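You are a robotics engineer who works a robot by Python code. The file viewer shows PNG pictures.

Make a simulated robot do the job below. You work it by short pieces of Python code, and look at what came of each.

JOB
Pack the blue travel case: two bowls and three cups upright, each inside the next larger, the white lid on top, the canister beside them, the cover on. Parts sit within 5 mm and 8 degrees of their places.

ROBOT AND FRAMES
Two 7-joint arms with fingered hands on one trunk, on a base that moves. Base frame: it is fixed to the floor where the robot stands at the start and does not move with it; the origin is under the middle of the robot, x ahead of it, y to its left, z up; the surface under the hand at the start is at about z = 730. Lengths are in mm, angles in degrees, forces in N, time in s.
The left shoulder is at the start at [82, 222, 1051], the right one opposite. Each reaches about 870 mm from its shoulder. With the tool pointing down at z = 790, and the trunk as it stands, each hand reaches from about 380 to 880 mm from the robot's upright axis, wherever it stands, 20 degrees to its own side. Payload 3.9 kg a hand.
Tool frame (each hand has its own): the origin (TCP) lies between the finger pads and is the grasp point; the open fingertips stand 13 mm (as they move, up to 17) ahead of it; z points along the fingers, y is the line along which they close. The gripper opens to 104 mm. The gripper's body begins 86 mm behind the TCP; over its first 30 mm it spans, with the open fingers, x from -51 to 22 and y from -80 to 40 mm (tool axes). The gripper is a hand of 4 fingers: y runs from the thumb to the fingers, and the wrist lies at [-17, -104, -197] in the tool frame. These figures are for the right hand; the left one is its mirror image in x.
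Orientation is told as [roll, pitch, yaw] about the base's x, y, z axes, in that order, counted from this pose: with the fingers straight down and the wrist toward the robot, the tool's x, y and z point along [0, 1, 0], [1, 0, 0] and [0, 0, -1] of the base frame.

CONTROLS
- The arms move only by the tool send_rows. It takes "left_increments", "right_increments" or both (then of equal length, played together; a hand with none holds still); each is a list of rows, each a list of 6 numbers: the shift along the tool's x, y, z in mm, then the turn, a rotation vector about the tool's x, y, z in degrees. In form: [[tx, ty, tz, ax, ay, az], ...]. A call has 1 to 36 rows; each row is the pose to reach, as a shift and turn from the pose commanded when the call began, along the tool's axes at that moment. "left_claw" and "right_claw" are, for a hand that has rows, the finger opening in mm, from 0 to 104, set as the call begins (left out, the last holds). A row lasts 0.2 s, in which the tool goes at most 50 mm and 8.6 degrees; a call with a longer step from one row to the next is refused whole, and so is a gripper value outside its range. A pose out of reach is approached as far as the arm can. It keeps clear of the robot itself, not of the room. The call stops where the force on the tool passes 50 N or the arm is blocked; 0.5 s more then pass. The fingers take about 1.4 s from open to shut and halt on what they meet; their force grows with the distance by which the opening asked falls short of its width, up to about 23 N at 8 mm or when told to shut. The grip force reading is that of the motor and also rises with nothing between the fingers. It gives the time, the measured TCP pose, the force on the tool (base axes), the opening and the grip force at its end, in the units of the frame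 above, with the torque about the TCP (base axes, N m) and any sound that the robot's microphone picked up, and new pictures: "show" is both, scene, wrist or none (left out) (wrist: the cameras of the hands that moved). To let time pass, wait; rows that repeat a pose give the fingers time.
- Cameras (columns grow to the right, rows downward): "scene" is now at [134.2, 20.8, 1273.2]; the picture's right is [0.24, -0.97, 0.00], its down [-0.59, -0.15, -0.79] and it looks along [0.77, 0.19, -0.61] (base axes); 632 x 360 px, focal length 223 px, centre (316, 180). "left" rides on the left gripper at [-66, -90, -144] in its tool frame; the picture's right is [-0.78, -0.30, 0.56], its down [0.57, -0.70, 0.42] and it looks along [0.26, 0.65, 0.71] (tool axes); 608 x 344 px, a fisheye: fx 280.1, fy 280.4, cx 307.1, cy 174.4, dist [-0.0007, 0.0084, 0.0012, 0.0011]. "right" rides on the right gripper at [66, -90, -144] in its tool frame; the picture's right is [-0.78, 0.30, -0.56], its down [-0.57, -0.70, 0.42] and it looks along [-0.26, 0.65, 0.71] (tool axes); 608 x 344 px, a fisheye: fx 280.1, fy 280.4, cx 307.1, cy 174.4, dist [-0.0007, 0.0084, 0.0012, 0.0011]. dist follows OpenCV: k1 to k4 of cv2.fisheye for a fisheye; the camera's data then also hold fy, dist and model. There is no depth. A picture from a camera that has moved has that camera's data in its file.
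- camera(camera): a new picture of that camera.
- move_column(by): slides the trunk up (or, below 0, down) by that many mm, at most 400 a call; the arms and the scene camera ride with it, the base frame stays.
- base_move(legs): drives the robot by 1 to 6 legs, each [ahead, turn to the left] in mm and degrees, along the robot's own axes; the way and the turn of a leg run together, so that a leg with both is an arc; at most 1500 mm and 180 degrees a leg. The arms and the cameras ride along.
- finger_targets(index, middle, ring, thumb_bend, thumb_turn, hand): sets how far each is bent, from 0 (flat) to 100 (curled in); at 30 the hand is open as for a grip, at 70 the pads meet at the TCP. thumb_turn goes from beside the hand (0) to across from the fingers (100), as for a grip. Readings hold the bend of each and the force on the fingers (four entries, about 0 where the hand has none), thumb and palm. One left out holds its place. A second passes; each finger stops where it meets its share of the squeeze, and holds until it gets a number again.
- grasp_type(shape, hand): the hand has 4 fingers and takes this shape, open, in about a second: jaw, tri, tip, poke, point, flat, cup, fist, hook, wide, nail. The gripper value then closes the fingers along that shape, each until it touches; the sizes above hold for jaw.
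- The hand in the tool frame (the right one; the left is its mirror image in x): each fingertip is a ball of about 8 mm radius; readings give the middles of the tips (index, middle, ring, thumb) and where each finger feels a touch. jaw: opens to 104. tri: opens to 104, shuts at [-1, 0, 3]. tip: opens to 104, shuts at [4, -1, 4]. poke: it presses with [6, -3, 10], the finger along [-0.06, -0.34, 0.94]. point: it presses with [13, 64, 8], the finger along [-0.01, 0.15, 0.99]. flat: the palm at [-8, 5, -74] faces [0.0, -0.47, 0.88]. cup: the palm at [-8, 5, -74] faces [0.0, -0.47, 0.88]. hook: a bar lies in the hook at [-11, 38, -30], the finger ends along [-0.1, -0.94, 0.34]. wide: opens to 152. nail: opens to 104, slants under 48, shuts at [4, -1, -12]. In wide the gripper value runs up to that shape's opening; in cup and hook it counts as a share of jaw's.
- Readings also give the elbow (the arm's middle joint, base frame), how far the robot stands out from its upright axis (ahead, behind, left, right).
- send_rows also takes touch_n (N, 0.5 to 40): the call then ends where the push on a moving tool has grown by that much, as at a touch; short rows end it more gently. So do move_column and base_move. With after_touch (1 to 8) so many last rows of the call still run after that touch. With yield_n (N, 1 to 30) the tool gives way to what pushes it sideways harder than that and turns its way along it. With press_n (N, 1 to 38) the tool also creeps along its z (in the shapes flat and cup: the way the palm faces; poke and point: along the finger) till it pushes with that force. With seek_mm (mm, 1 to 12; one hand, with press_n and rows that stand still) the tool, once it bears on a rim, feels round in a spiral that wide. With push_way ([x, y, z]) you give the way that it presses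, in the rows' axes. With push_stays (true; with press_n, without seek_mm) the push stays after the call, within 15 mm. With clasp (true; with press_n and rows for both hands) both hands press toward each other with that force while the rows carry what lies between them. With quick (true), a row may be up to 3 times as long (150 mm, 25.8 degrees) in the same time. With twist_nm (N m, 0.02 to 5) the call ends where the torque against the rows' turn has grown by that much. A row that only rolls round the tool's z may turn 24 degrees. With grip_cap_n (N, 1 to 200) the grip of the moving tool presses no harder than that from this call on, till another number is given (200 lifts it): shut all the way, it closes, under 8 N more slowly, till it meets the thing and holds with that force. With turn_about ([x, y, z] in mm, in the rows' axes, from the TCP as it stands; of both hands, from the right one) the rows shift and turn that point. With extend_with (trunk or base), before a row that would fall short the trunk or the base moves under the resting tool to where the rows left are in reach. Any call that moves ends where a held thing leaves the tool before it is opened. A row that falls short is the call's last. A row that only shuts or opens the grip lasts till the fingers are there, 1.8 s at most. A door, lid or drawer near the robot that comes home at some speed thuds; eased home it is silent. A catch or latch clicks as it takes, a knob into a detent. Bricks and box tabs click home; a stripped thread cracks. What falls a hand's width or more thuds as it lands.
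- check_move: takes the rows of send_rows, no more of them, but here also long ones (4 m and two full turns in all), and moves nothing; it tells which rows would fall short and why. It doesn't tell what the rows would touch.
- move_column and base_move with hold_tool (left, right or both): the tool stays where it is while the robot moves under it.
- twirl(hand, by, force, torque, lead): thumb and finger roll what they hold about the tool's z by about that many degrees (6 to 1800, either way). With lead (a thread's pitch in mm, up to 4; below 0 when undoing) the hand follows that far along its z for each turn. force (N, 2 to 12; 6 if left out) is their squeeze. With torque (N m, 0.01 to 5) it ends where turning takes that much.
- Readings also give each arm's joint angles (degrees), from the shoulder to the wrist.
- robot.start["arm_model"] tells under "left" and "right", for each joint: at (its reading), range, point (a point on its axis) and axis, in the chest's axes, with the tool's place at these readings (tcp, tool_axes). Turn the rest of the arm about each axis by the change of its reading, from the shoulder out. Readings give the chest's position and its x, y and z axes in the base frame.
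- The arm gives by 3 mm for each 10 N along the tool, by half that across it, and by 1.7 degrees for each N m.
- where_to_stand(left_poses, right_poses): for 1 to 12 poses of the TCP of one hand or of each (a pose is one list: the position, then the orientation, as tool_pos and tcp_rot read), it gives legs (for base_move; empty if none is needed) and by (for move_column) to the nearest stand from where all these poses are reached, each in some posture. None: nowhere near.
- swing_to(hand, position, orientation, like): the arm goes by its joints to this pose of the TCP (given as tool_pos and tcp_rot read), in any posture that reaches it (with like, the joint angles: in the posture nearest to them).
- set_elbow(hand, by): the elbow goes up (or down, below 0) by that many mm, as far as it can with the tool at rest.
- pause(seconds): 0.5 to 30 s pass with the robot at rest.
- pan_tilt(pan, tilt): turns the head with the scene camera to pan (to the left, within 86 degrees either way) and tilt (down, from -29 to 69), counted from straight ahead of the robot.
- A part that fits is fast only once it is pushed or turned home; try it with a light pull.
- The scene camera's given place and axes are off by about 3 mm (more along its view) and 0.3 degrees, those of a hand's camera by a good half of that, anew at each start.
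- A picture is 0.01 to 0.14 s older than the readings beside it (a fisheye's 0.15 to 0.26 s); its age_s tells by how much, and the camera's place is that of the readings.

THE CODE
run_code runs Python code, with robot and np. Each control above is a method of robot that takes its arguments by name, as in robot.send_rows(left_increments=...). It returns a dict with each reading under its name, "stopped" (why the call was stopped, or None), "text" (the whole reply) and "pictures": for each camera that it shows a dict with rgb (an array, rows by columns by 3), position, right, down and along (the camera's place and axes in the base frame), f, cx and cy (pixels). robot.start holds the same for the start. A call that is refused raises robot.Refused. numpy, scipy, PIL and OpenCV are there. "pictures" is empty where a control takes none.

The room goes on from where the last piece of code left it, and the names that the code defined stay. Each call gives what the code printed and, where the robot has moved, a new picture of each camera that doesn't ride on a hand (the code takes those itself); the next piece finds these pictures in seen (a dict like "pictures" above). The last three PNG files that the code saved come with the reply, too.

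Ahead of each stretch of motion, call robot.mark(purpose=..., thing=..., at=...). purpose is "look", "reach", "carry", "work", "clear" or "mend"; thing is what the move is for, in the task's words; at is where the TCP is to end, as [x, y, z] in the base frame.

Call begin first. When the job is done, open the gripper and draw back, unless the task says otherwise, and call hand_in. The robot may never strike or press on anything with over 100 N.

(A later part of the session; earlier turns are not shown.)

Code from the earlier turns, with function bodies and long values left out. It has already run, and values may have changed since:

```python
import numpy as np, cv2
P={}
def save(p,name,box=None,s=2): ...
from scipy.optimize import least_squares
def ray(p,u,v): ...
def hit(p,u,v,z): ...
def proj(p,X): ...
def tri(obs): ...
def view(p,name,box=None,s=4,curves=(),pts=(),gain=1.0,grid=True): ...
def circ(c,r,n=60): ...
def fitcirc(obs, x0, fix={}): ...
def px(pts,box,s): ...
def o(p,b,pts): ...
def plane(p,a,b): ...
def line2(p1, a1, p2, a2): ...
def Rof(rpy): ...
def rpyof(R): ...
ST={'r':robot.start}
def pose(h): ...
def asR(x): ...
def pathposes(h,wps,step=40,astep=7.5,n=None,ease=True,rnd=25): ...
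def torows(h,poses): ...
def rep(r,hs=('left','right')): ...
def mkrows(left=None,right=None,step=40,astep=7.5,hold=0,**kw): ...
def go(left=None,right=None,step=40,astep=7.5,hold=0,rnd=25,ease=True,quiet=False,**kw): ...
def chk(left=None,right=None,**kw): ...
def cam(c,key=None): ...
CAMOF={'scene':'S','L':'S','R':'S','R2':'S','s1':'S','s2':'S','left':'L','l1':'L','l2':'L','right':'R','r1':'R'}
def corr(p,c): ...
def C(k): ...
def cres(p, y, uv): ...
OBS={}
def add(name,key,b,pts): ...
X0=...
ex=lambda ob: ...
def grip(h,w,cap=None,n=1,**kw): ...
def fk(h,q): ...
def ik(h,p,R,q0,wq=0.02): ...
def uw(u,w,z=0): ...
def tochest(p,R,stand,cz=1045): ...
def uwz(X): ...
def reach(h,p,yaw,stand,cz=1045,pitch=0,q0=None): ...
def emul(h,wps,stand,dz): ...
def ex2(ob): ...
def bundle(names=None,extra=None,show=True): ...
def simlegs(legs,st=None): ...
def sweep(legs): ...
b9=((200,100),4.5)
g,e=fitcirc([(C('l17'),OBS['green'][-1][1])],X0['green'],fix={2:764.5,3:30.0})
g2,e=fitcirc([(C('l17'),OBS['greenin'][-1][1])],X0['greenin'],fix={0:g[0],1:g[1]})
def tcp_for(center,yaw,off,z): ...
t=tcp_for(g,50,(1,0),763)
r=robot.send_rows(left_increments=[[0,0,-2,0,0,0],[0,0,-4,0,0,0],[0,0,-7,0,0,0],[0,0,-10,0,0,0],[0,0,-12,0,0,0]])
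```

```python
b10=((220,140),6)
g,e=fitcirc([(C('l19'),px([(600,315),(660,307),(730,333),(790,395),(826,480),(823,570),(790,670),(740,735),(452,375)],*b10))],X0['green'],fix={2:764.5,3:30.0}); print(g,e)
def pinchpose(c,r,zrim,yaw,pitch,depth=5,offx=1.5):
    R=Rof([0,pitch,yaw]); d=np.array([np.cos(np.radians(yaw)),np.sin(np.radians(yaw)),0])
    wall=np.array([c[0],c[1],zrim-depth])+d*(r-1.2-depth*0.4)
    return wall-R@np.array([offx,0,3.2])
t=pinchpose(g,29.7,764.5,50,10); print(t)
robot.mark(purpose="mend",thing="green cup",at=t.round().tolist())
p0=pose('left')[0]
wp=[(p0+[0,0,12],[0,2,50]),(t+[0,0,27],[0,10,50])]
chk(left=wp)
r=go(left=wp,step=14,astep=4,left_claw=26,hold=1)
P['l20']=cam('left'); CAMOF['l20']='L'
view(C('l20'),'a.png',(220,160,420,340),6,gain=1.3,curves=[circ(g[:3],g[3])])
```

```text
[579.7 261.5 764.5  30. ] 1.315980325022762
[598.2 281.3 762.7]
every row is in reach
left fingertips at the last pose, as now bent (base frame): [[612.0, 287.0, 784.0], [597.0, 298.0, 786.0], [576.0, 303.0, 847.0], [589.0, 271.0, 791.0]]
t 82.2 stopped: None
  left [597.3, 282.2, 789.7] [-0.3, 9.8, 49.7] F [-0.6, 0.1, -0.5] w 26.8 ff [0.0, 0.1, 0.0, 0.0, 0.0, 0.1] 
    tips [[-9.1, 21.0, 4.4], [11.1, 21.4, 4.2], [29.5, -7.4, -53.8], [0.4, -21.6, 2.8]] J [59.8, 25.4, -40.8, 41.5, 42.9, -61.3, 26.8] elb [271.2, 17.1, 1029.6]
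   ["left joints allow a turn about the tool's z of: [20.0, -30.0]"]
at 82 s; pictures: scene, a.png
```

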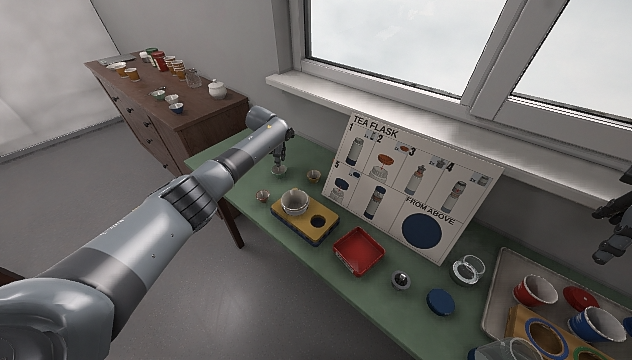

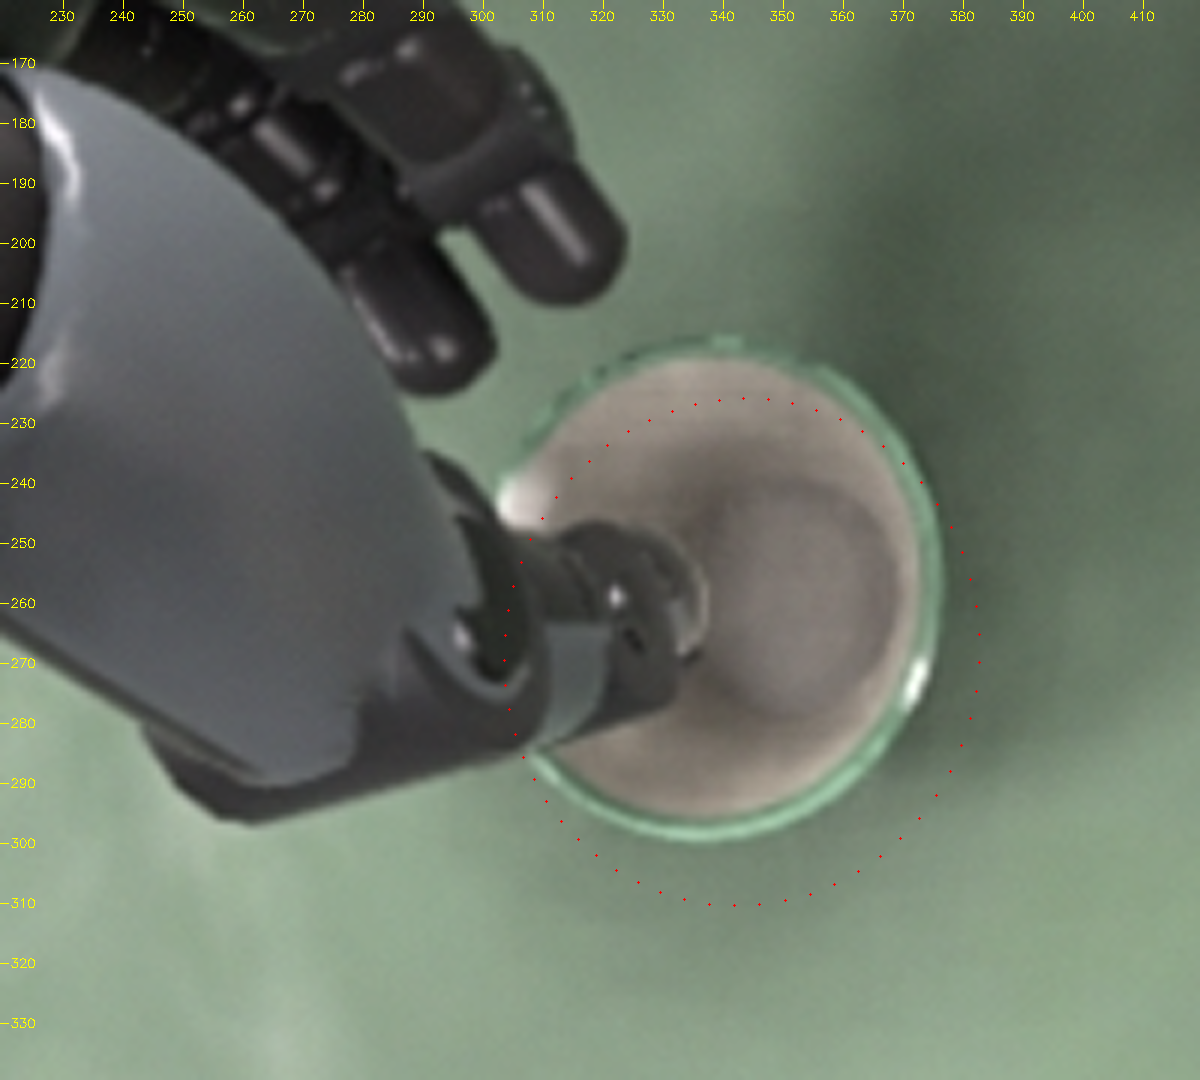

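```python
b11=((220,160),6)
pts20=px([(525,440),(590,372),(660,343),(740,336),(830,365),(900,440),(940,540),(935,670),(890,760),(800,826),(700,842),(600,818),(535,768)],*b11)
g,e=fitcirc([(C('l20'),pts20)],X0['green'],fix={2:764.5}); print('l20',g,e)
gi,e=fitcirc([(C('l20'),px([(720,510),(800,480),(875,515),(900,590),(875,675),(800,714),(725,695)],*b11))],[580,260,735,15],fix={0:g[0],1:g[1]}); print('l20 floor',gi,e)
pts19=px([(600,315),(660,307),(730,333),(790,395),(826,480),(823,570),(790,670),(740,735),(452,375)],*b10)
print('l19',fitcirc([(C('l19'),pts19)],X0['green'],fix={3:g[3]}))
print('l19 floor',fitcirc([(C('l19'),px([(600,600),(640,520),(710,492),(770,508),(793,540)],*b10))],gi,fix={3:gi[3]}))
pts18=px([(590,300),(660,300),(725,350),(765,420),(775,490),(765,570),(735,660),(620,775),(535,812)],*b10)
print('l18',fitcirc([(C('l18'),pts18)],X0['green'],fix={3:g[3]}))
view(C('l18'),'a.png',(260,160,380,300),8,gain=1.6)
view(C('l19'),'b.png',(260,160,380,300),8,gain=1.6)
```

```text
l20 [585.1 268.  764.5  30.5] 0.44603978066710087
l20 floor [585.1 268.  734.   16. ] 0.2326073729480873
l19 (array([577.6, 257.8, 771.4,  30.5]), np.float64(0.7430840673473331))
l19 floor (array([580.9, 270.2, 724.5,  16. ]), np.float64(0.21086727784711784))
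l18 (array([578.1, 265. , 763. ,  30.5]), np.float64(0.5855295957702994))
at 82 s; pictures: a.png, b.png
```

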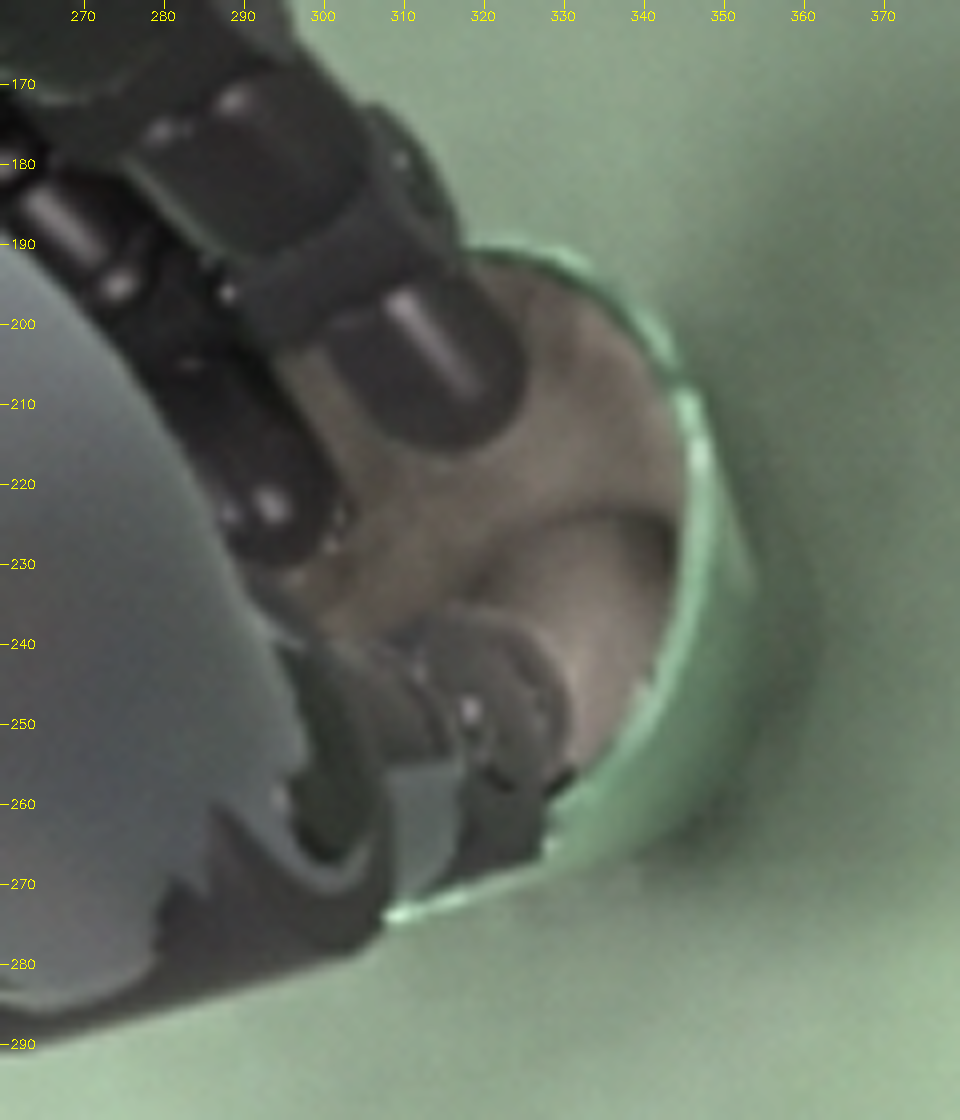

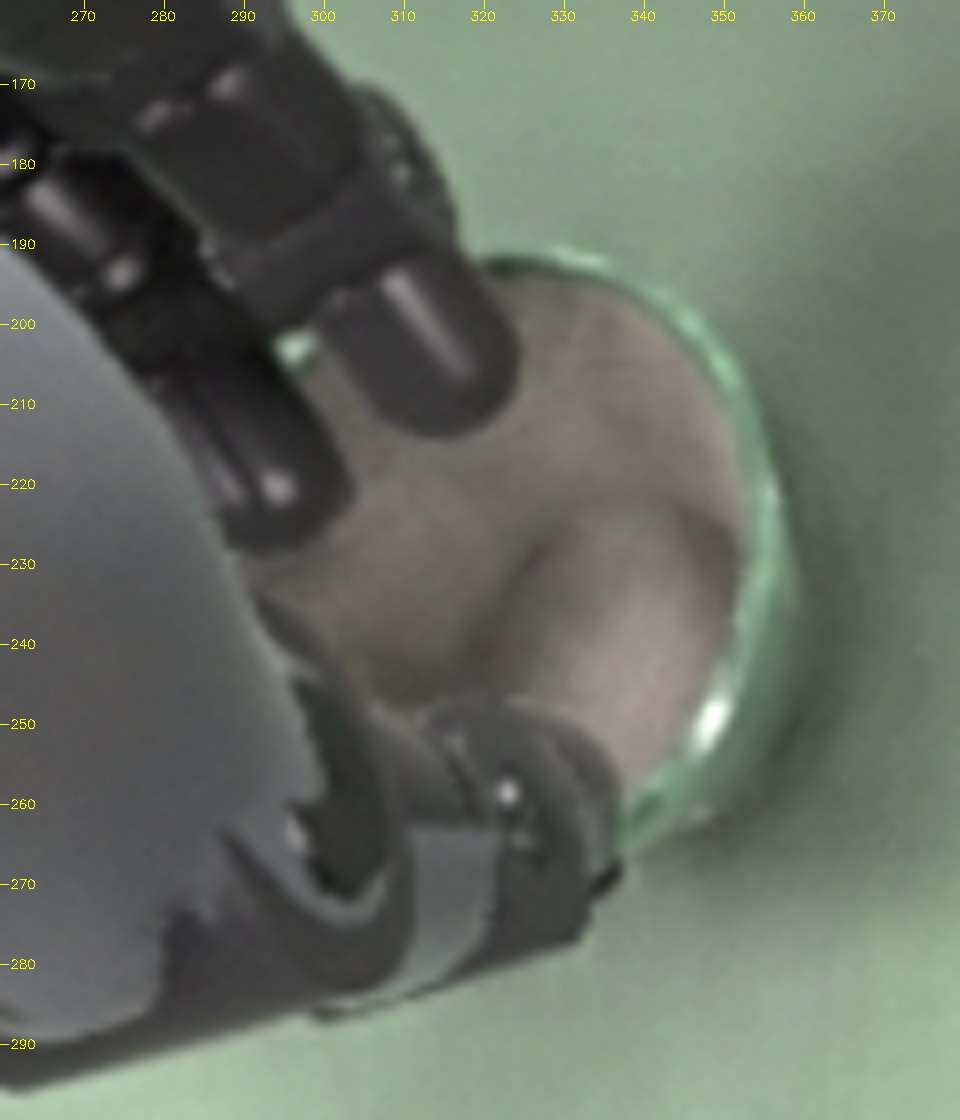

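```python
t=pinchpose(g,30.1,764.5,50,10); print(t)
wp=[(t+[0,0,16],[0,10,50]),(t,[0,10,50])]
c=chk(left=wp)
r=go(left=wp,step=9,astep=4,rnd=10,touch_n=4)
r=grip('left',0,7)
P['l21']=cam('left'); CAMOF['l21']='L'
view(C('l21'),'a.png',(220,160,420,340),6,gain=1.3,curves=[circ(g[:3],g[3])])
```

```text
[603.9 288.1 762.7]
every row is in reach
left fingertips at the last pose, as now bent (base frame): [[623.0, 297.0, 755.0], [608.0, 310.0, 755.0], [582.0, 308.0, 817.0], [589.0, 270.0, 764.0]]
t 84.0 stopped: None
  left [604.1, 288.0, 763.7] [0.1, 9.7, 49.6] F [-0.5, 0.4, -0.1] w 26.8 ff [0.1, 0.0, 0.0, 0.1, 0.1, 0.0] 
    tips [[-9.1, 21.0, 4.4], [11.1, 21.4, 4.2], [29.5, -7.4, -53.8], [0.4, -21.6, 2.8]] J [68.2, 17.0, -48.4, 18.1, 52.6, -51.1, 19.5] elb [323.6, -11.2, 1052.0]
   ["left joints allow a turn about the tool's z of: [0.0, -10.0]"]
t 85.9 stopped: None
  left [603.1, 287.6, 763.7] [0.1, 9.7, 49.7] F [0.9, 0.1, 0.2] w 0.0 ff [3.3, 2.7, 0.0, 0.0, 6.0, 0.0] 
    tips [[-6.8, 3.7, 3.5], [11.3, 5.0, 4.2], [30.3, -7.2, -58.0], [0.2, -9.9, 3.5]] J [68.2, 17.0, -48.3, 18.2, 52.5, -51.1, 19.5] elb [323.6, -11.2, 1052.0]
   ['left_mean force: [0.01, 0.2, 0.01]', 'left_touch: [[-4.5, -1.0, 3.3], [10.0, -1.0, 3.6], -, [0.1, -3.1, 3.3]]', 'right_mean force: [0.02, -0.18, 0.09]', "left joints allow a turn about the tool's z of: [0.0, -10.0]"]
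   grip 7.3 bend [70.0, 71.0, 98.0, 69.0, 100.0]
at 86 s; pictures: scene, a.png
```

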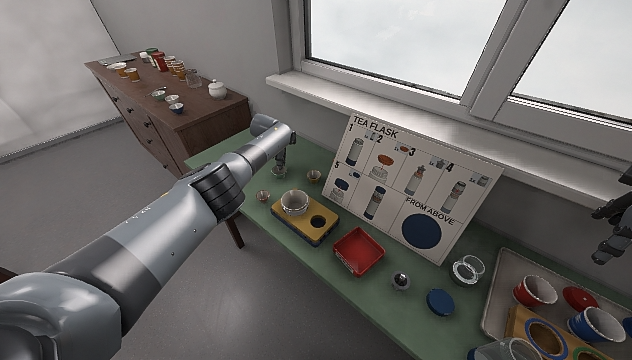

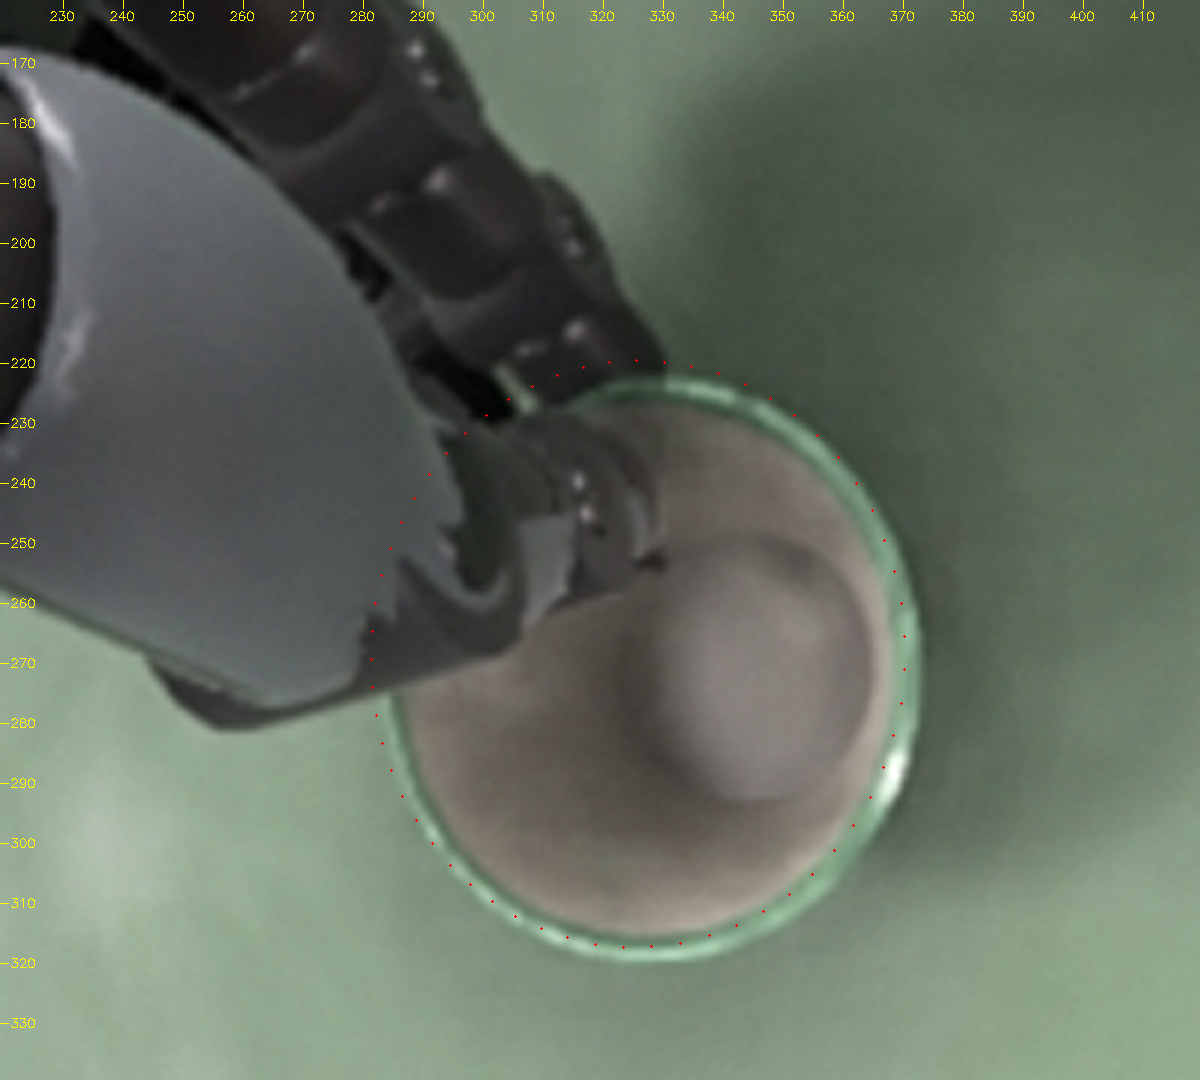

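```python
robot.mark(purpose="carry",thing="green cup",at=[551,100,790])
p0=pose('left')[0]
r=go(left=[(p0+[-3,-5,25],[0,10,50])],step=8,hold=1)
P['l22']=cam('left'); CAMOF['l22']='L'; P['s22']=cam('scene'); CAMOF['s22']='S'
view(C('l22'),'a.png',(220,160,420,340),6,gain=1.3)
view(C('s22'),'b.png',(255,135,315,190),14,gain=1.5)
```

```text
t 87.4 stopped: None
  left [601.9, 283.8, 787.3] [0.2, 10.1, 50.2] F [-0.2, 0.1, -0.5] w 0.0 ff [2.9, 1.7, 0.0, 0.0, 4.6, 0.0] 
    tips [[-6.8, 3.7, 3.5], [10.5, 5.3, 3.4], [30.1, -4.8, -63.9], [0.2, -9.9, 3.5]] J [62.0, 24.2, -43.1, 37.6, 44.6, -60.2, 26.7] elb [284.1, 9.4, 1033.2]
   ['left_touch: [[-4.9, -0.9, 4.3], [10.2, -2.3, 2.7], -, [-0.9, -4.7, 2.9]]', "left joints allow a turn about the tool's z of: [20.0, -30.0]"]
at 87 s; pictures: scene, a.png, b.png
```

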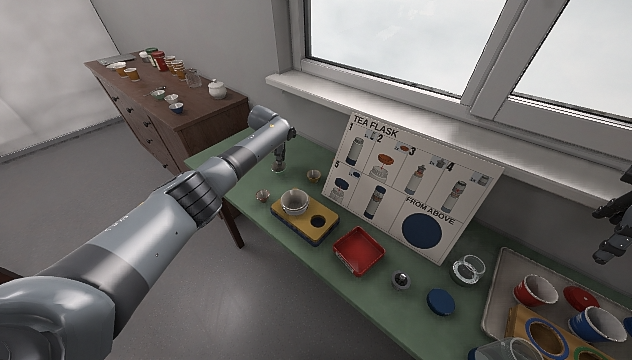

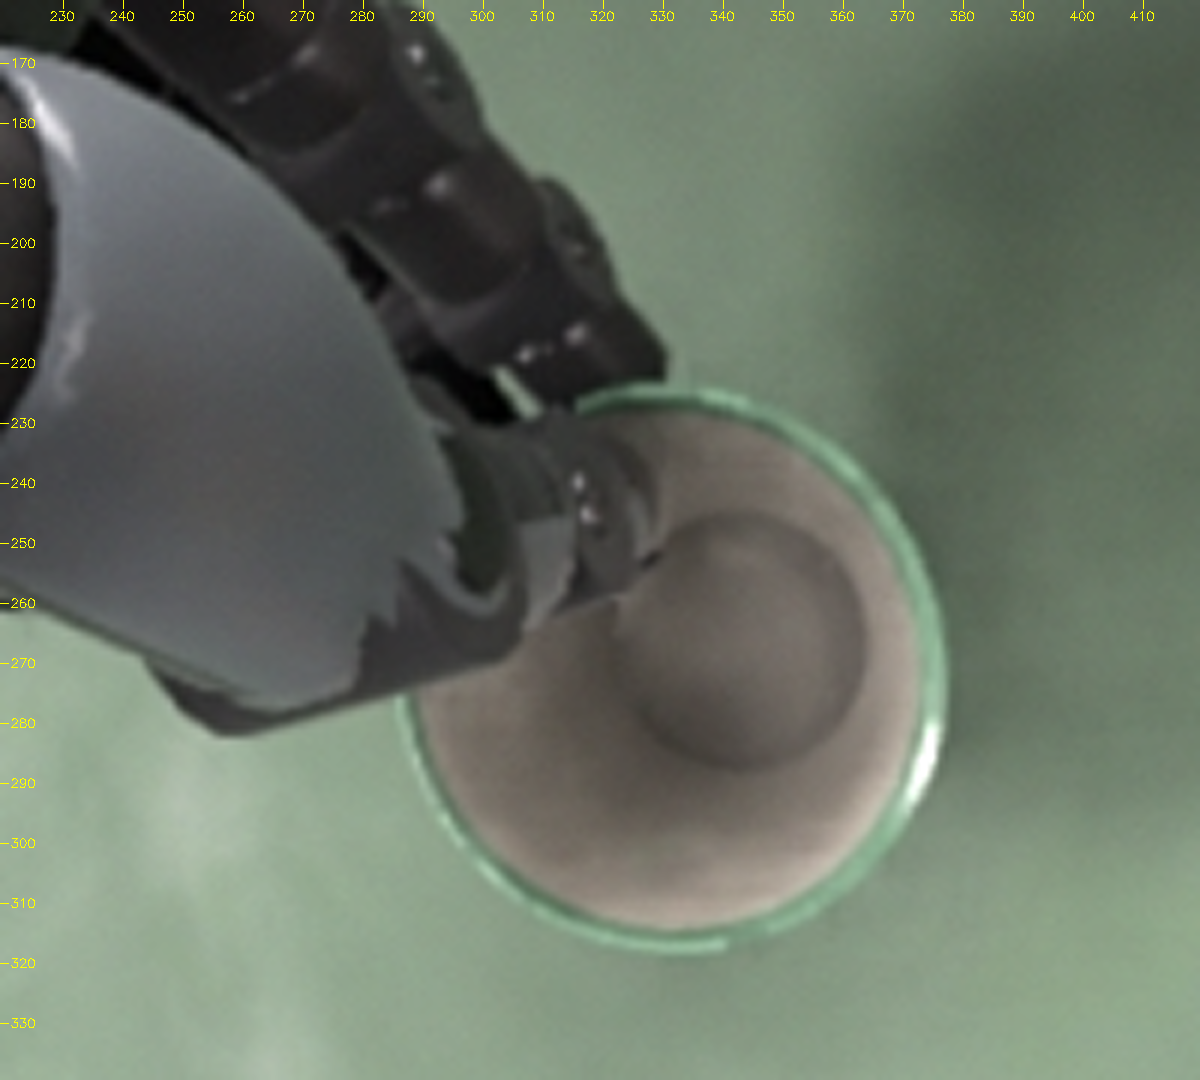

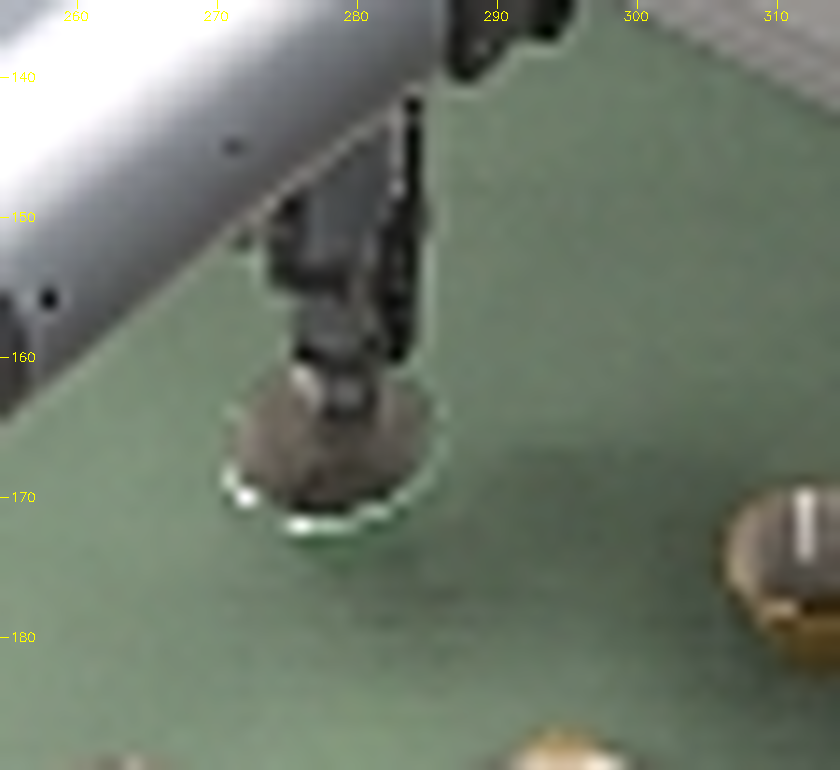

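```python
def circ3(c,n,r,m=240):
    n=n/np.linalg.norm(n); a=np.cross(n,[0,1,0]); a/=np.linalg.norm(a); b=np.cross(n,a)
    t=np.linspace(0,2*np.pi,m,endpoint=False)
    return c+r*(np.cos(t)[:,None]*a+np.sin(t)[:,None]*b)
def curveres(p,X,uv):
    c=proj(p,X); m=len(c); d=np.linalg.norm(c[None]-uv[:,None],axis=2); i=d.argmin(1)
    t=c[(i+1)%m]-c[i-1]; t/=np.linalg.norm(t,axis=1)[:,None]; e=uv-c[i]
    return e[:,0]*t[:,1]-e[:,1]*t[:,0]
def fitcup(obs,c0):
    # obs: (picture, radius, depth under the rim, points)
    def un(x): n=np.array([x[3],x[4],1.]); return x[:3],n/np.linalg.norm(n)
    def res(x):
        c,n=un(x); return np.concatenate([curveres(p,circ3(c-n*d,n,r),uv) for p,r,d,uv in obs])
    s=least_squares(res,np.r_[c0,0,0]); c,n=un(s.x)
    print('rim centre',c,'tilt',round(np.degrees(np.arccos(n[2])),1),'toward',round(np.degrees(np.arctan2(n[1],n[0]))),'rms',round(np.sqrt(np.mean(s.fun**2)),2))
    return c,n
c21=C('l21')
fitcup([(c21,30.5,0,px([(600,388),(680,376),(770,405),(850,475),(905,570),(923,670),(905,790),(840,885),(750,945),(650,963),(540,935),(450,860),(400,770),(388,700)],*b11)),
        (c21,16,30.5,px([(680,555),(750,534),(830,565),(873,650),(850,750),(760,801),(690,778)],*b11))],[585,268,765])
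cc,cn=fitcup([(C('l22'),30.5,0,px([(580,402),(660,382),(760,402),(850,460),(920,560),(948,670),(930,780),(870,875),(780,937),(680,955),(570,928),(470,855),(412,765),(397,700)],*b11)),
        (C('l22'),16,30.5,px([(670,535),(740,511),(820,540),(865,620),(845,715),(750,770),(670,745),(625,680)],*b11))],[585,268,780])
p0,Rh=pose('left'); cin=Rh.T@(cc-p0); nin=Rh.T@cn; print(cin,nin.round(2).tolist())
```

```text
rim centre [583.7 266.1 763. ] tilt 1.2 toward -127 rms 0.37
rim centre [581.8 261.5 783.2] tilt 9.2 toward -117 rms 0.3
[  1.1 -28.8   9.3] [-0.03, -0.33, -0.94]
at 87 s; pictures: none, as the robot has not moved
```

```python
BC=np.array([537.,83.3]); ZF=750.3; ZR=798.5; RF=26.9; RR=40.3
def wallclear(X,rad=0):
    X=np.atleast_2d(X); rr=np.linalg.norm(X[:,:2]-BC,axis=1); z=X[:,2]
    a=np.array([RF,ZF]); b=np.array([RR,ZR]); q=np.c_[rr,z]; d=(b-a)/np.linalg.norm(b-a)
    s=(q-a)@d; inside=(a-q)@np.array([d[1],-d[0]])
    top=np.linalg.norm(q-b,axis=1)
    above=np.where(rr>RR,z-ZR,top)
    return np.where(s<np.linalg.norm(b-a),inside,above)-rad
def fingers(p,R):
    out=[]
    for b in ([-6.8,4.5,3.5],[10.8,5,3.7]):
        for s in np.linspace(0,20,6): out.append(p+R@(np.array(b)+s*np.array([0,.34,-.94])))
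    return np.array(out)
def plan(cin,nin,rc,h,rfoot,yaw,pitches):
    d=np.array([np.cos(np.radians(yaw)),np.sin(np.radians(yaw)),0])
    for pit in pitches:
        R=Rof([0,pit,yaw]); n=R@nin
        foot=circ3(R@cin-n*h,n,rfoot); rim=circ3(R@cin,n,rc)
        z0=ZF-foot[:,2].min()
        for dz in (0,3,6):
            best=None
            for s in np.arange(14,32,0.5):
                p=np.r_[BC,z0+dz]+d*s-R[:,0]*1.5
                a=wallclear(rim+p).min(); b=wallclear(fingers(p,R),8).min()
                if best is None or min(a,b)>best[0]: best=(min(a,b),s,p,a,b)
            p=best[2]; piv=foot[foot[:,2].argmin()]+p; ctr=piv[:2]+d[:2]*rfoot
            print(f'pitch {pit} tilt {np.degrees(np.arccos(n[2])):.0f} above floor {dz}: clear {best[0]:.1f} s {best[1]} tcp {p} ends at {(ctr-BC)@d[:2]:.1f}')
plan(cin,nin,30.3,33.5,17,50,(10,5,0,-5))
```

```text
pitch 10 tilt 9 above floor 0: clear -2.8 s 21.5 tcp [552.   98.8 790.2] ends at -2.7
pitch 10 tilt 9 above floor 3: clear -1.7 s 22.0 tcp [552.3  99.2 793.2] ends at -2.2
pitch 10 tilt 9 above floor 6: clear -0.7 s 22.0 tcp [552.3  99.2 796.2] ends at -2.2
pitch 5 tilt 14 above floor 0: clear -1.3 s 22.5 tcp [552.6  99.6 793.7] ends at 1.8
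pitch 5 tilt 14 above floor 3: clear -0.0 s 23.0 tcp [552.9 100.  796.7] ends at 2.3
pitch 5 tilt 14 above floor 6: clear 0.8 s 23.0 tcp [552.9 100.  799.7] ends at 2.3
pitch 0 tilt 19 above floor 0: clear 0.0 s 23.0 tcp [552.9 100.  796.8] ends at 6.1
pitch 0 tilt 19 above floor 3: clear 1.1 s 23.5 tcp [553.3 100.3 799.8] ends at 6.6
pitch 0 tilt 19 above floor 6: clear 2.0 s 23.5 tcp [553.3 100.3 802.8] ends at 6.6
pitch -5 tilt 24 above floor 0: clear 1.3 s 23.0 tcp [552.9 100.  799.6] ends at 10.3
pitch -5 tilt 24 above floor 3: clear 2.1 s 23.0 tcp [552.9 100.  802.6] ends at 10.3
pitch -5 tilt 24 above floor 6: clear 2.9 s 23.0 tcp [552.9 100.  805.6] ends at 10.3
at 87 s; pictures: none, as the robot has not moved
```

```python
p0=pose('left')[0]
wp=[([596,268,850],[0,8,50]),([556,112,856],[0,4,50]),([552.7,99.7,838],[0,4,50])]
r=go(left=wp,step=28,rnd=15,hold=1)
P['l23']=cam('left'); CAMOF['l23']='L'
p0,Rh=pose('left')
view(C('l23'),'a.png',(240,170,440,344),6,gain=1.3,curves=[circ([*BC,ZR],42.5),circ([*BC,790.6],46.1),circ3(p0+Rh@cin,Rh@nin,30.5,60)])
```

```text
t 89.8 stopped: None
  left [552.5, 99.0, 839.3] [-0.1, 4.1, 49.9] F [-0.2, 0.1, -0.6] w 0.0 ff [3.8, 2.4, 0.1, 0.0, 6.1, 0.0] 
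    tips [[-6.8, 3.7, 3.5], [11.3, 4.5, 2.9], [29.9, -4.0, -63.6], [-0.5, -10.0, 1.3]] J [34.1, 37.7, -39.9, 106.1, 24.7, -85.1, 56.1] elb [144.6, 11.1, 953.3]
   ['left_touch: [[-4.5, -1.3, 4.5], [9.9, -0.9, 2.4], -, [0.3, -2.8, 2.8]]', "left joints allow a turn about the tool's z of: [150.0, -50.0]"]
at 90 s; pictures: scene, a.png
```

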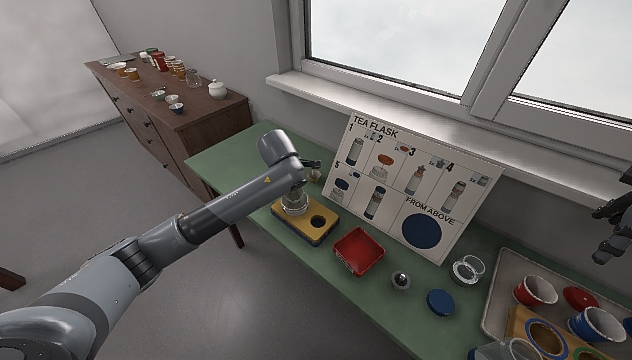

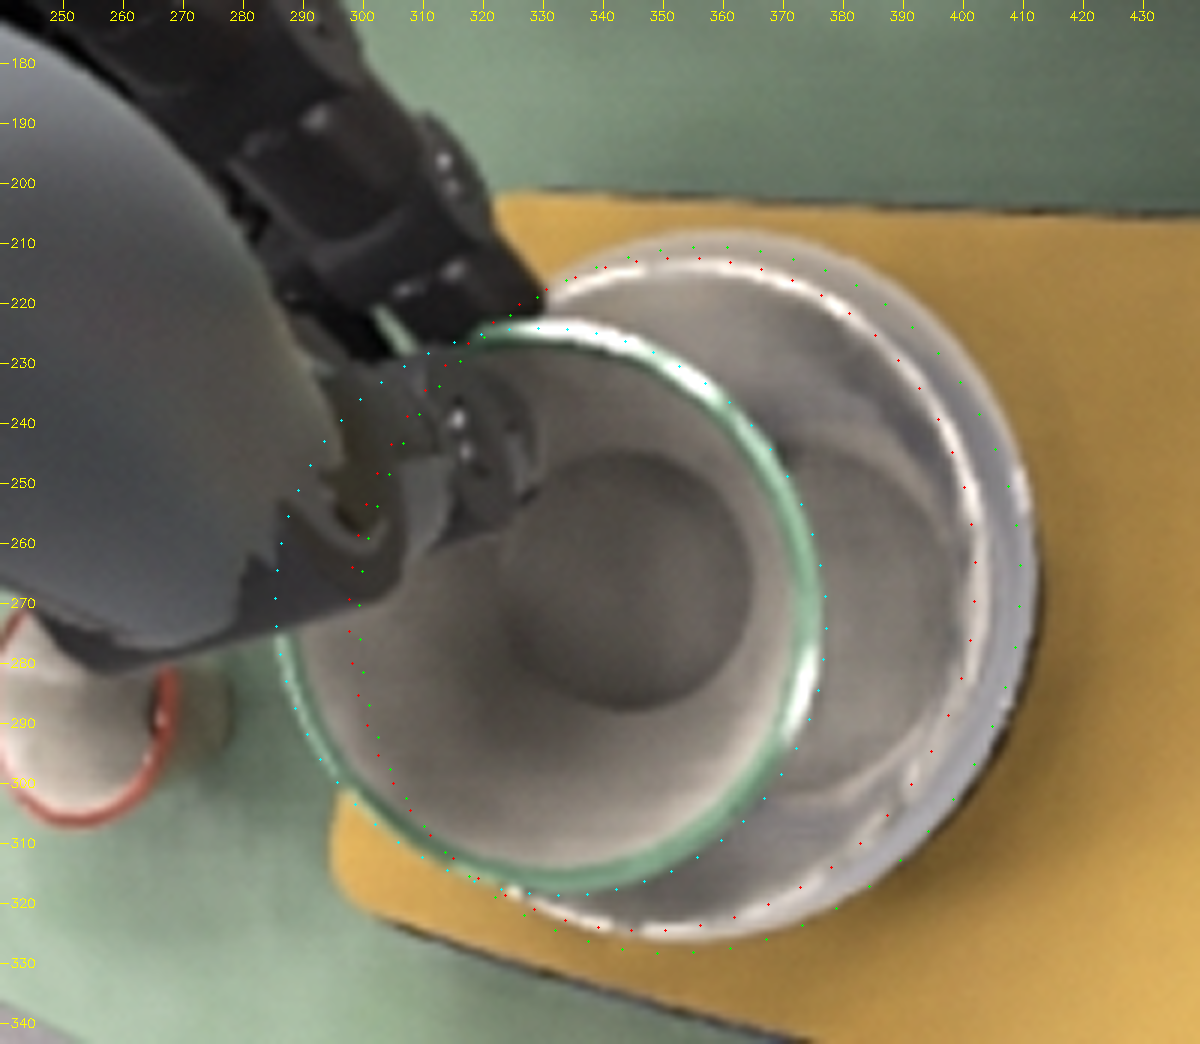

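```python
b12=((240,170),6)
wbc,e=fitcirc([(C('l23'),px([(560,285),(620,264),(690,256),(780,272),(870,322),(940,400),(980,500),(990,600),(972,700),(920,800),(840,880),(750,927),(670,941),(580,928),(510,897)],*b12))],[537,83,798.5,43],fix={2:798.5}); print(wbc,e)
glc,e=fitcirc([(C('l23'),px([(640,243),(730,228),(830,245),(920,297),(990,380),(1030,480),(1038,590),(1015,700),(950,815),(850,897),(760,932)],*b12))],[537,83,790.6,46.5],fix={2:790.6}); print(glc,e)
BC=wbc[:2].copy()
d=np.array([np.cos(np.radians(50)),np.sin(np.radians(50)),0]); R_=Rof([0,4,50])
t=np.r_[BC,0]+d*22.5-R_[:,0]*1.3; print(t)
r=go(left=[(t+[0,0,810],[0,4,50])],step=14)
r=go(left=[(t+[0,0,790],[0,4,50])],step=2,touch_n=1.8,ease=False)
P['l24']=cam('left'); CAMOF['l24']='L'
p0,Rh=pose('left')
view(C('l24'),'a.png',(240,170,440,344),6,gain=1.3,curves=[circ([*BC,ZR],43),circ(glc[:3],glc[3]),circ3(p0+Rh@cin,Rh@nin,30.5,60)])
```

```text
[537.   81.8 798.5  42.9] 0.2776093410008984
[539.7  81.9 790.6  46.3] 0.19850055267221184
[552.5  98.2  -0. ]
t 90.9 stopped: None
  left [551.2, 97.8, 810.3] [-0.1, 4.2, 49.9] F [1.1, -0.4, 0.0] w 0.0 ff [3.8, 2.3, 0.1, 0.1, 6.1, 0.1] 
    tips [[-6.8, 3.7, 3.5], [11.3, 4.5, 2.9], [29.9, -4.0, -63.6], [-0.5, -10.0, 1.3]] J [32.3, 36.9, -41.6, 103.9, 22.4, -81.6, 56.5] elb [137.7, 2.6, 946.5]
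   ['left_touch: [[-5.1, -0.9, 3.3], [10.1, -1.3, 2.8], -, [-0.2, -3.2, 3.1]]', "left joints allow a turn about the tool's z of: [150.0, -60.0]"]
t 93.0 stopped: stopped in row 8 (left hand): the force on the tool changed by as much as was asked; the commanded pose now lies on the row's line, as far along as the tool got
  left [552.2, 97.5, 799.7] [0.1, 3.8, 50.2] F [-1.1, -0.9, 1.0] w 0.0 ff [3.7, 4.3, 0.1, 0.0, 6.4, 0.0] 
    tips [[-6.8, 3.7, 3.5], [11.2, 3.8, 3.8], [29.9, -4.0, -63.6], [-0.5, -10.0, 1.3]] J [31.7, 36.4, -42.3, 102.8, 21.0, -80.3, 57.1] elb [139.5, 0.2, 943.3]
   ['left_touch: [[-5.4, -1.1, 4.2], [11.5, 4.1, 2.8], -, [0.8, -2.8, 2.5]]', "left joints allow a turn about the tool's z of: [140.0, -60.0]", "stopped in row 8 (left hand): the force on the tool changed by as much as was asked; the commanded pose now lies on the row's line, as far along as the tool got"]
at 93 s; pictures: scene, a.png
```

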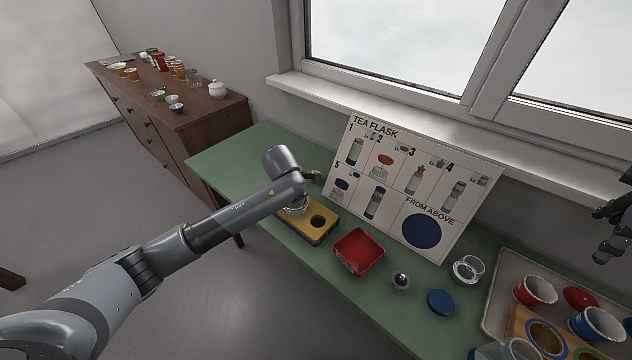

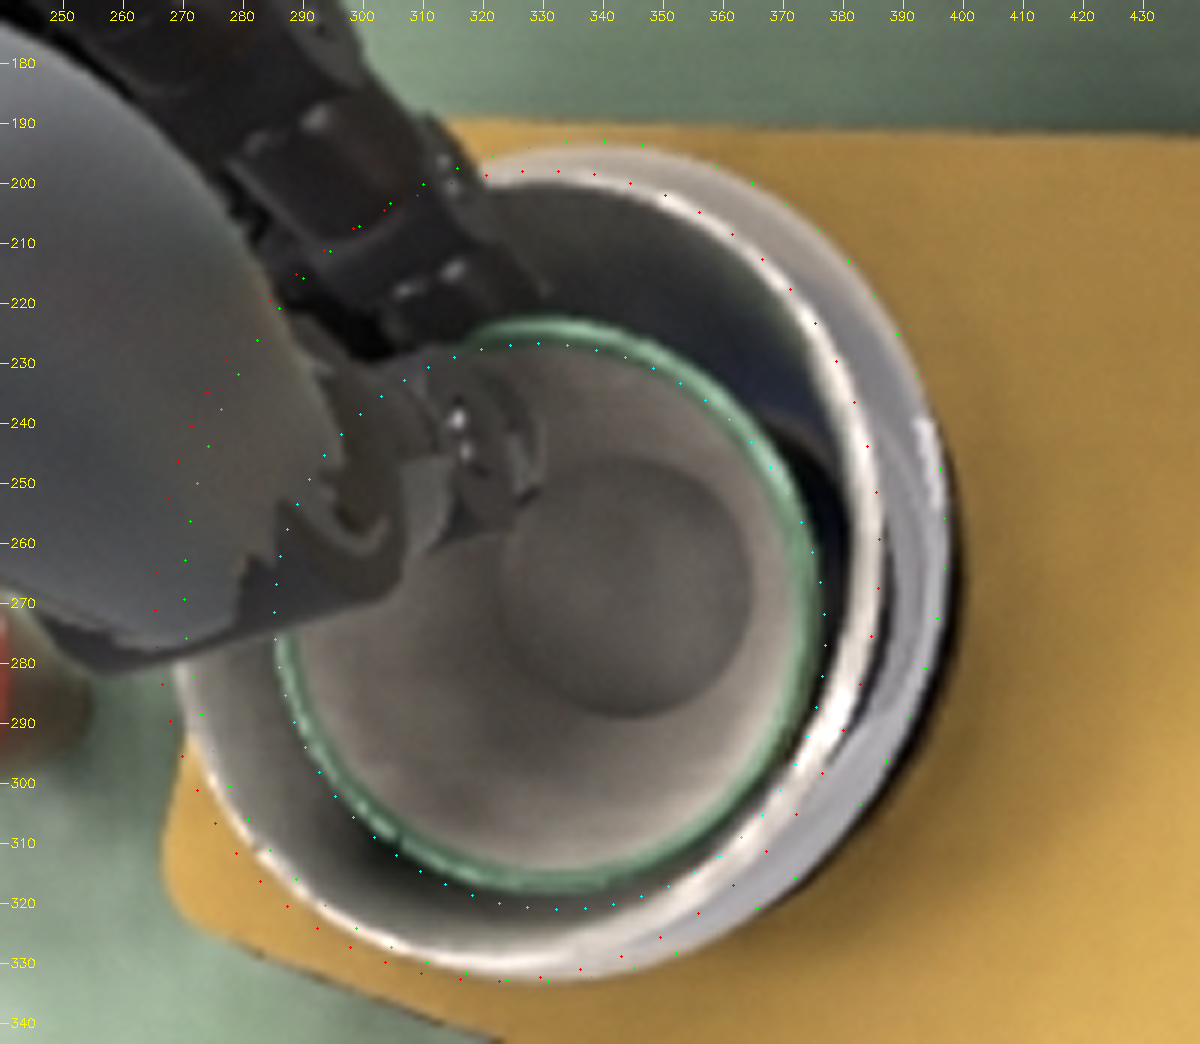

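```python
w23=px([(560,285),(620,264),(690,256),(780,272),(870,322),(940,400),(980,500),(990,600),(972,700),(920,800),(840,880),(750,927),(670,941),(580,928),(510,897)],*b12)
w24=px([(490,178),(560,172),(650,187),(740,235),(820,320),(870,420),(886,530),(872,660),(835,760),(760,865),(660,940),(540,976),(430,968),(320,918),(235,830),(185,730),(172,670)],*b12)
print(fitcirc([(C('l23'),w23),(C('l24'),w24)],[537,83,798.5,43]))
for z in (795,797,798.5): print(fitcirc([(C('l24'),w24)],[537,83,798.5,43],fix={2:z}))
cc,cn=fitcup([(C('l24'),30.5,0,px([(475,333),(550,315),(650,337),(730,395),(795,490),(822,600),(805,710),(745,805),(650,875),(550,896),(450,875),(350,805),(292,720),(275,640)],*b12)),
        (C('l24'),16,30.5,px([(560,478),(630,457),(710,487),(752,570),(730,665),(635,718),(550,688),(500,610)],*b12))],[537,83,795])
p0,Rh=pose('left'); print(Rh.T@(cc-p0))
foot=circ3(cc-cn*33.5,cn,17); print('foot low',foot[:,2].min(),'rim clear',wallclear(circ3(cc,cn,30.3)).min(),'finger',wallclear(fingers(p0,Rh),8).min())
```

```text
(array([536.4,  86.3, 788.6,  45.2]), np.float64(0.29117898776881196))
(array([537.2,  82.7, 795. ,  43.5]), np.float64(0.1803341220906502))
(array([537.4,  81.5, 797. ,  42.9]), np.float64(0.18033412209090466))
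(array([537.6,  80.6, 798.5,  42.5]), np.float64(0.18033412209102767))
rim centre [534.9  75.9 794.9] tilt 11.8 toward -123 rms 0.4
[ -0.5 -27.3   6.6]
foot low 758.6797287347126 rim clear 1.6056416222976788 finger 2.2125166542438564
at 93 s; pictures: none, as the robot has not moved
```

```python
def cam(c,key=None):
    r=robot.camera(camera=c); p=r['pictures'][c]
    if 'left_tool_pos' in r: ST['r']=r
    if key: P[key]=p; CAMOF[key]={'scene':'S','left':'L','right':'R'}[c]
    return p
print(P['l24']['position'])
p=cam('left','l25'); rep(ST['r'],['left'])
p0,Rh=pose('left'); print(p['position'],Rh.T@(p['position']-p0))
view(C('l25'),'a.png',(240,170,440,344),6,gain=1.3,curves=[circ([537.4,81.5,797],42.9),circ(glc[:3],glc[3]),circ3(p0+Rh@cin,Rh@nin,30.5,60)])
```

```text
[553.5  -7.3 949.2]
t 93.0 stopped: stopped in row 8 (left hand): the force on the tool changed by as much as was asked; the commanded pose now lies on the row's line, as far along as the tool got
  left [552.2, 97.5, 799.7] [0.1, 3.8, 50.2] F [-1.1, -0.9, 1.0] w 0.0 ff [3.7, 4.3, 0.1, 0.0, 6.4, 0.0] 
    tips [[-6.8, 3.7, 3.5], [11.2, 3.8, 3.8], [29.9, -4.0, -63.6], [-0.5, -10.0, 1.3]] J [31.7, 36.4, -42.3, 102.8, 21.0, -80.3, 57.1] elb [139.5, 0.2, 943.3]
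   ['left_touch: [[-5.4, -1.1, 4.2], [11.5, 4.1, 2.8], -, [0.8, -2.8, 2.5]]', "left joints allow a turn about the tool's z of: [140.0, -60.0]", "stopped in row 8 (left hand): the force on the tool changed by as much as was asked; the commanded pose now lies on the row's line, as far along as the tool got"]
[553.5  -7.3 949.2] [ -67.8  -89.4 -144. ]
at 93 s; pictures: a.png
```

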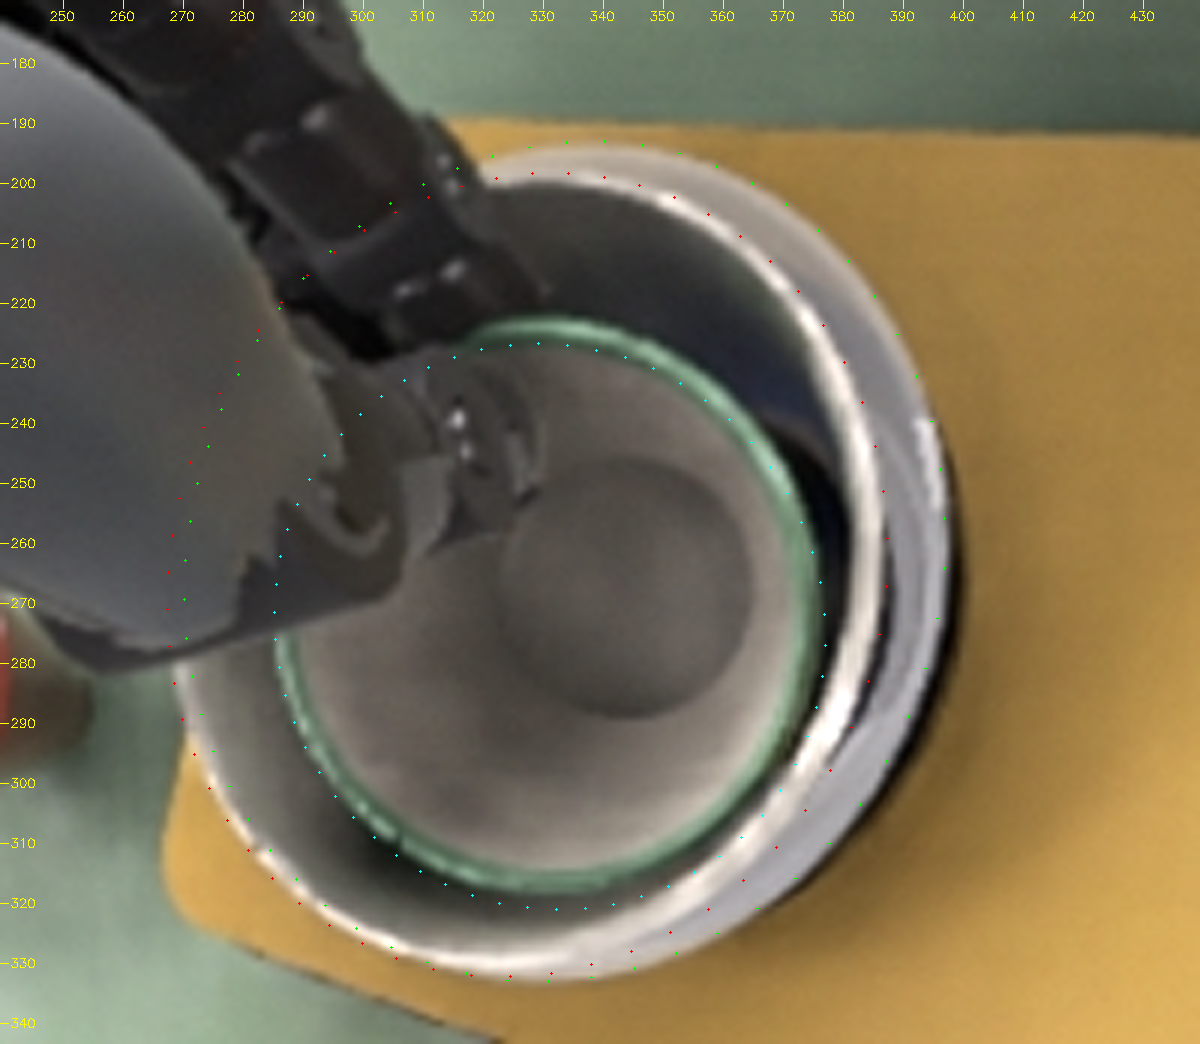

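```python
p0,_=pose('left')
r=go(left=[(p0-d*1.2+[0,0,-1.5],[0,2.5,50]),(p0-d*2.0+[0,0,-4.5],[0,1.5,50])],step=1.5,astep=1,touch_n=2,ease=False,rnd=0)
cam('left','l26')
view(C('l26'),'a.png',(240,170,440,344),6,gain=1.3,curves=[circ([537.4,81.5,797],42.9),circ(glc[:3],glc[3])])
```

```text
t 94.2 stopped: stopped in row 4 (left hand): the force on the tool changed by as much as was asked; the commanded pose now lies on the row's line, as far along as the tool got
  left [553.6, 97.7, 798.6] [0.1, 2.5, 50.3] F [0.6, -0.4, 0.8] w 0.0 ff [4.1, 4.3, 0.0, 0.0, 6.4, 0.1] 
    tips [[-6.8, 3.7, 3.5], [10.2, 4.6, 3.9], [29.9, -4.0, -63.6], [-0.3, -8.6, 3.3]] J [30.8, 36.7, -42.7, 103.7, 19.1, -79.5, 57.8] elb [135.4, -1.5, 942.6]
   ['left_touch: [[-4.3, -1.1, 4.4], [11.1, 4.7, 2.9], -, [0.6, -2.8, 2.9]]', "left joints allow a turn about the tool's z of: [150.0, -60.0]", "stopped in row 4 (left hand): the force on the tool changed by as much as was asked; the commanded pose now lies on the row's line, as far along as the tool got"]
at 94 s; pictures: scene, a.png
```

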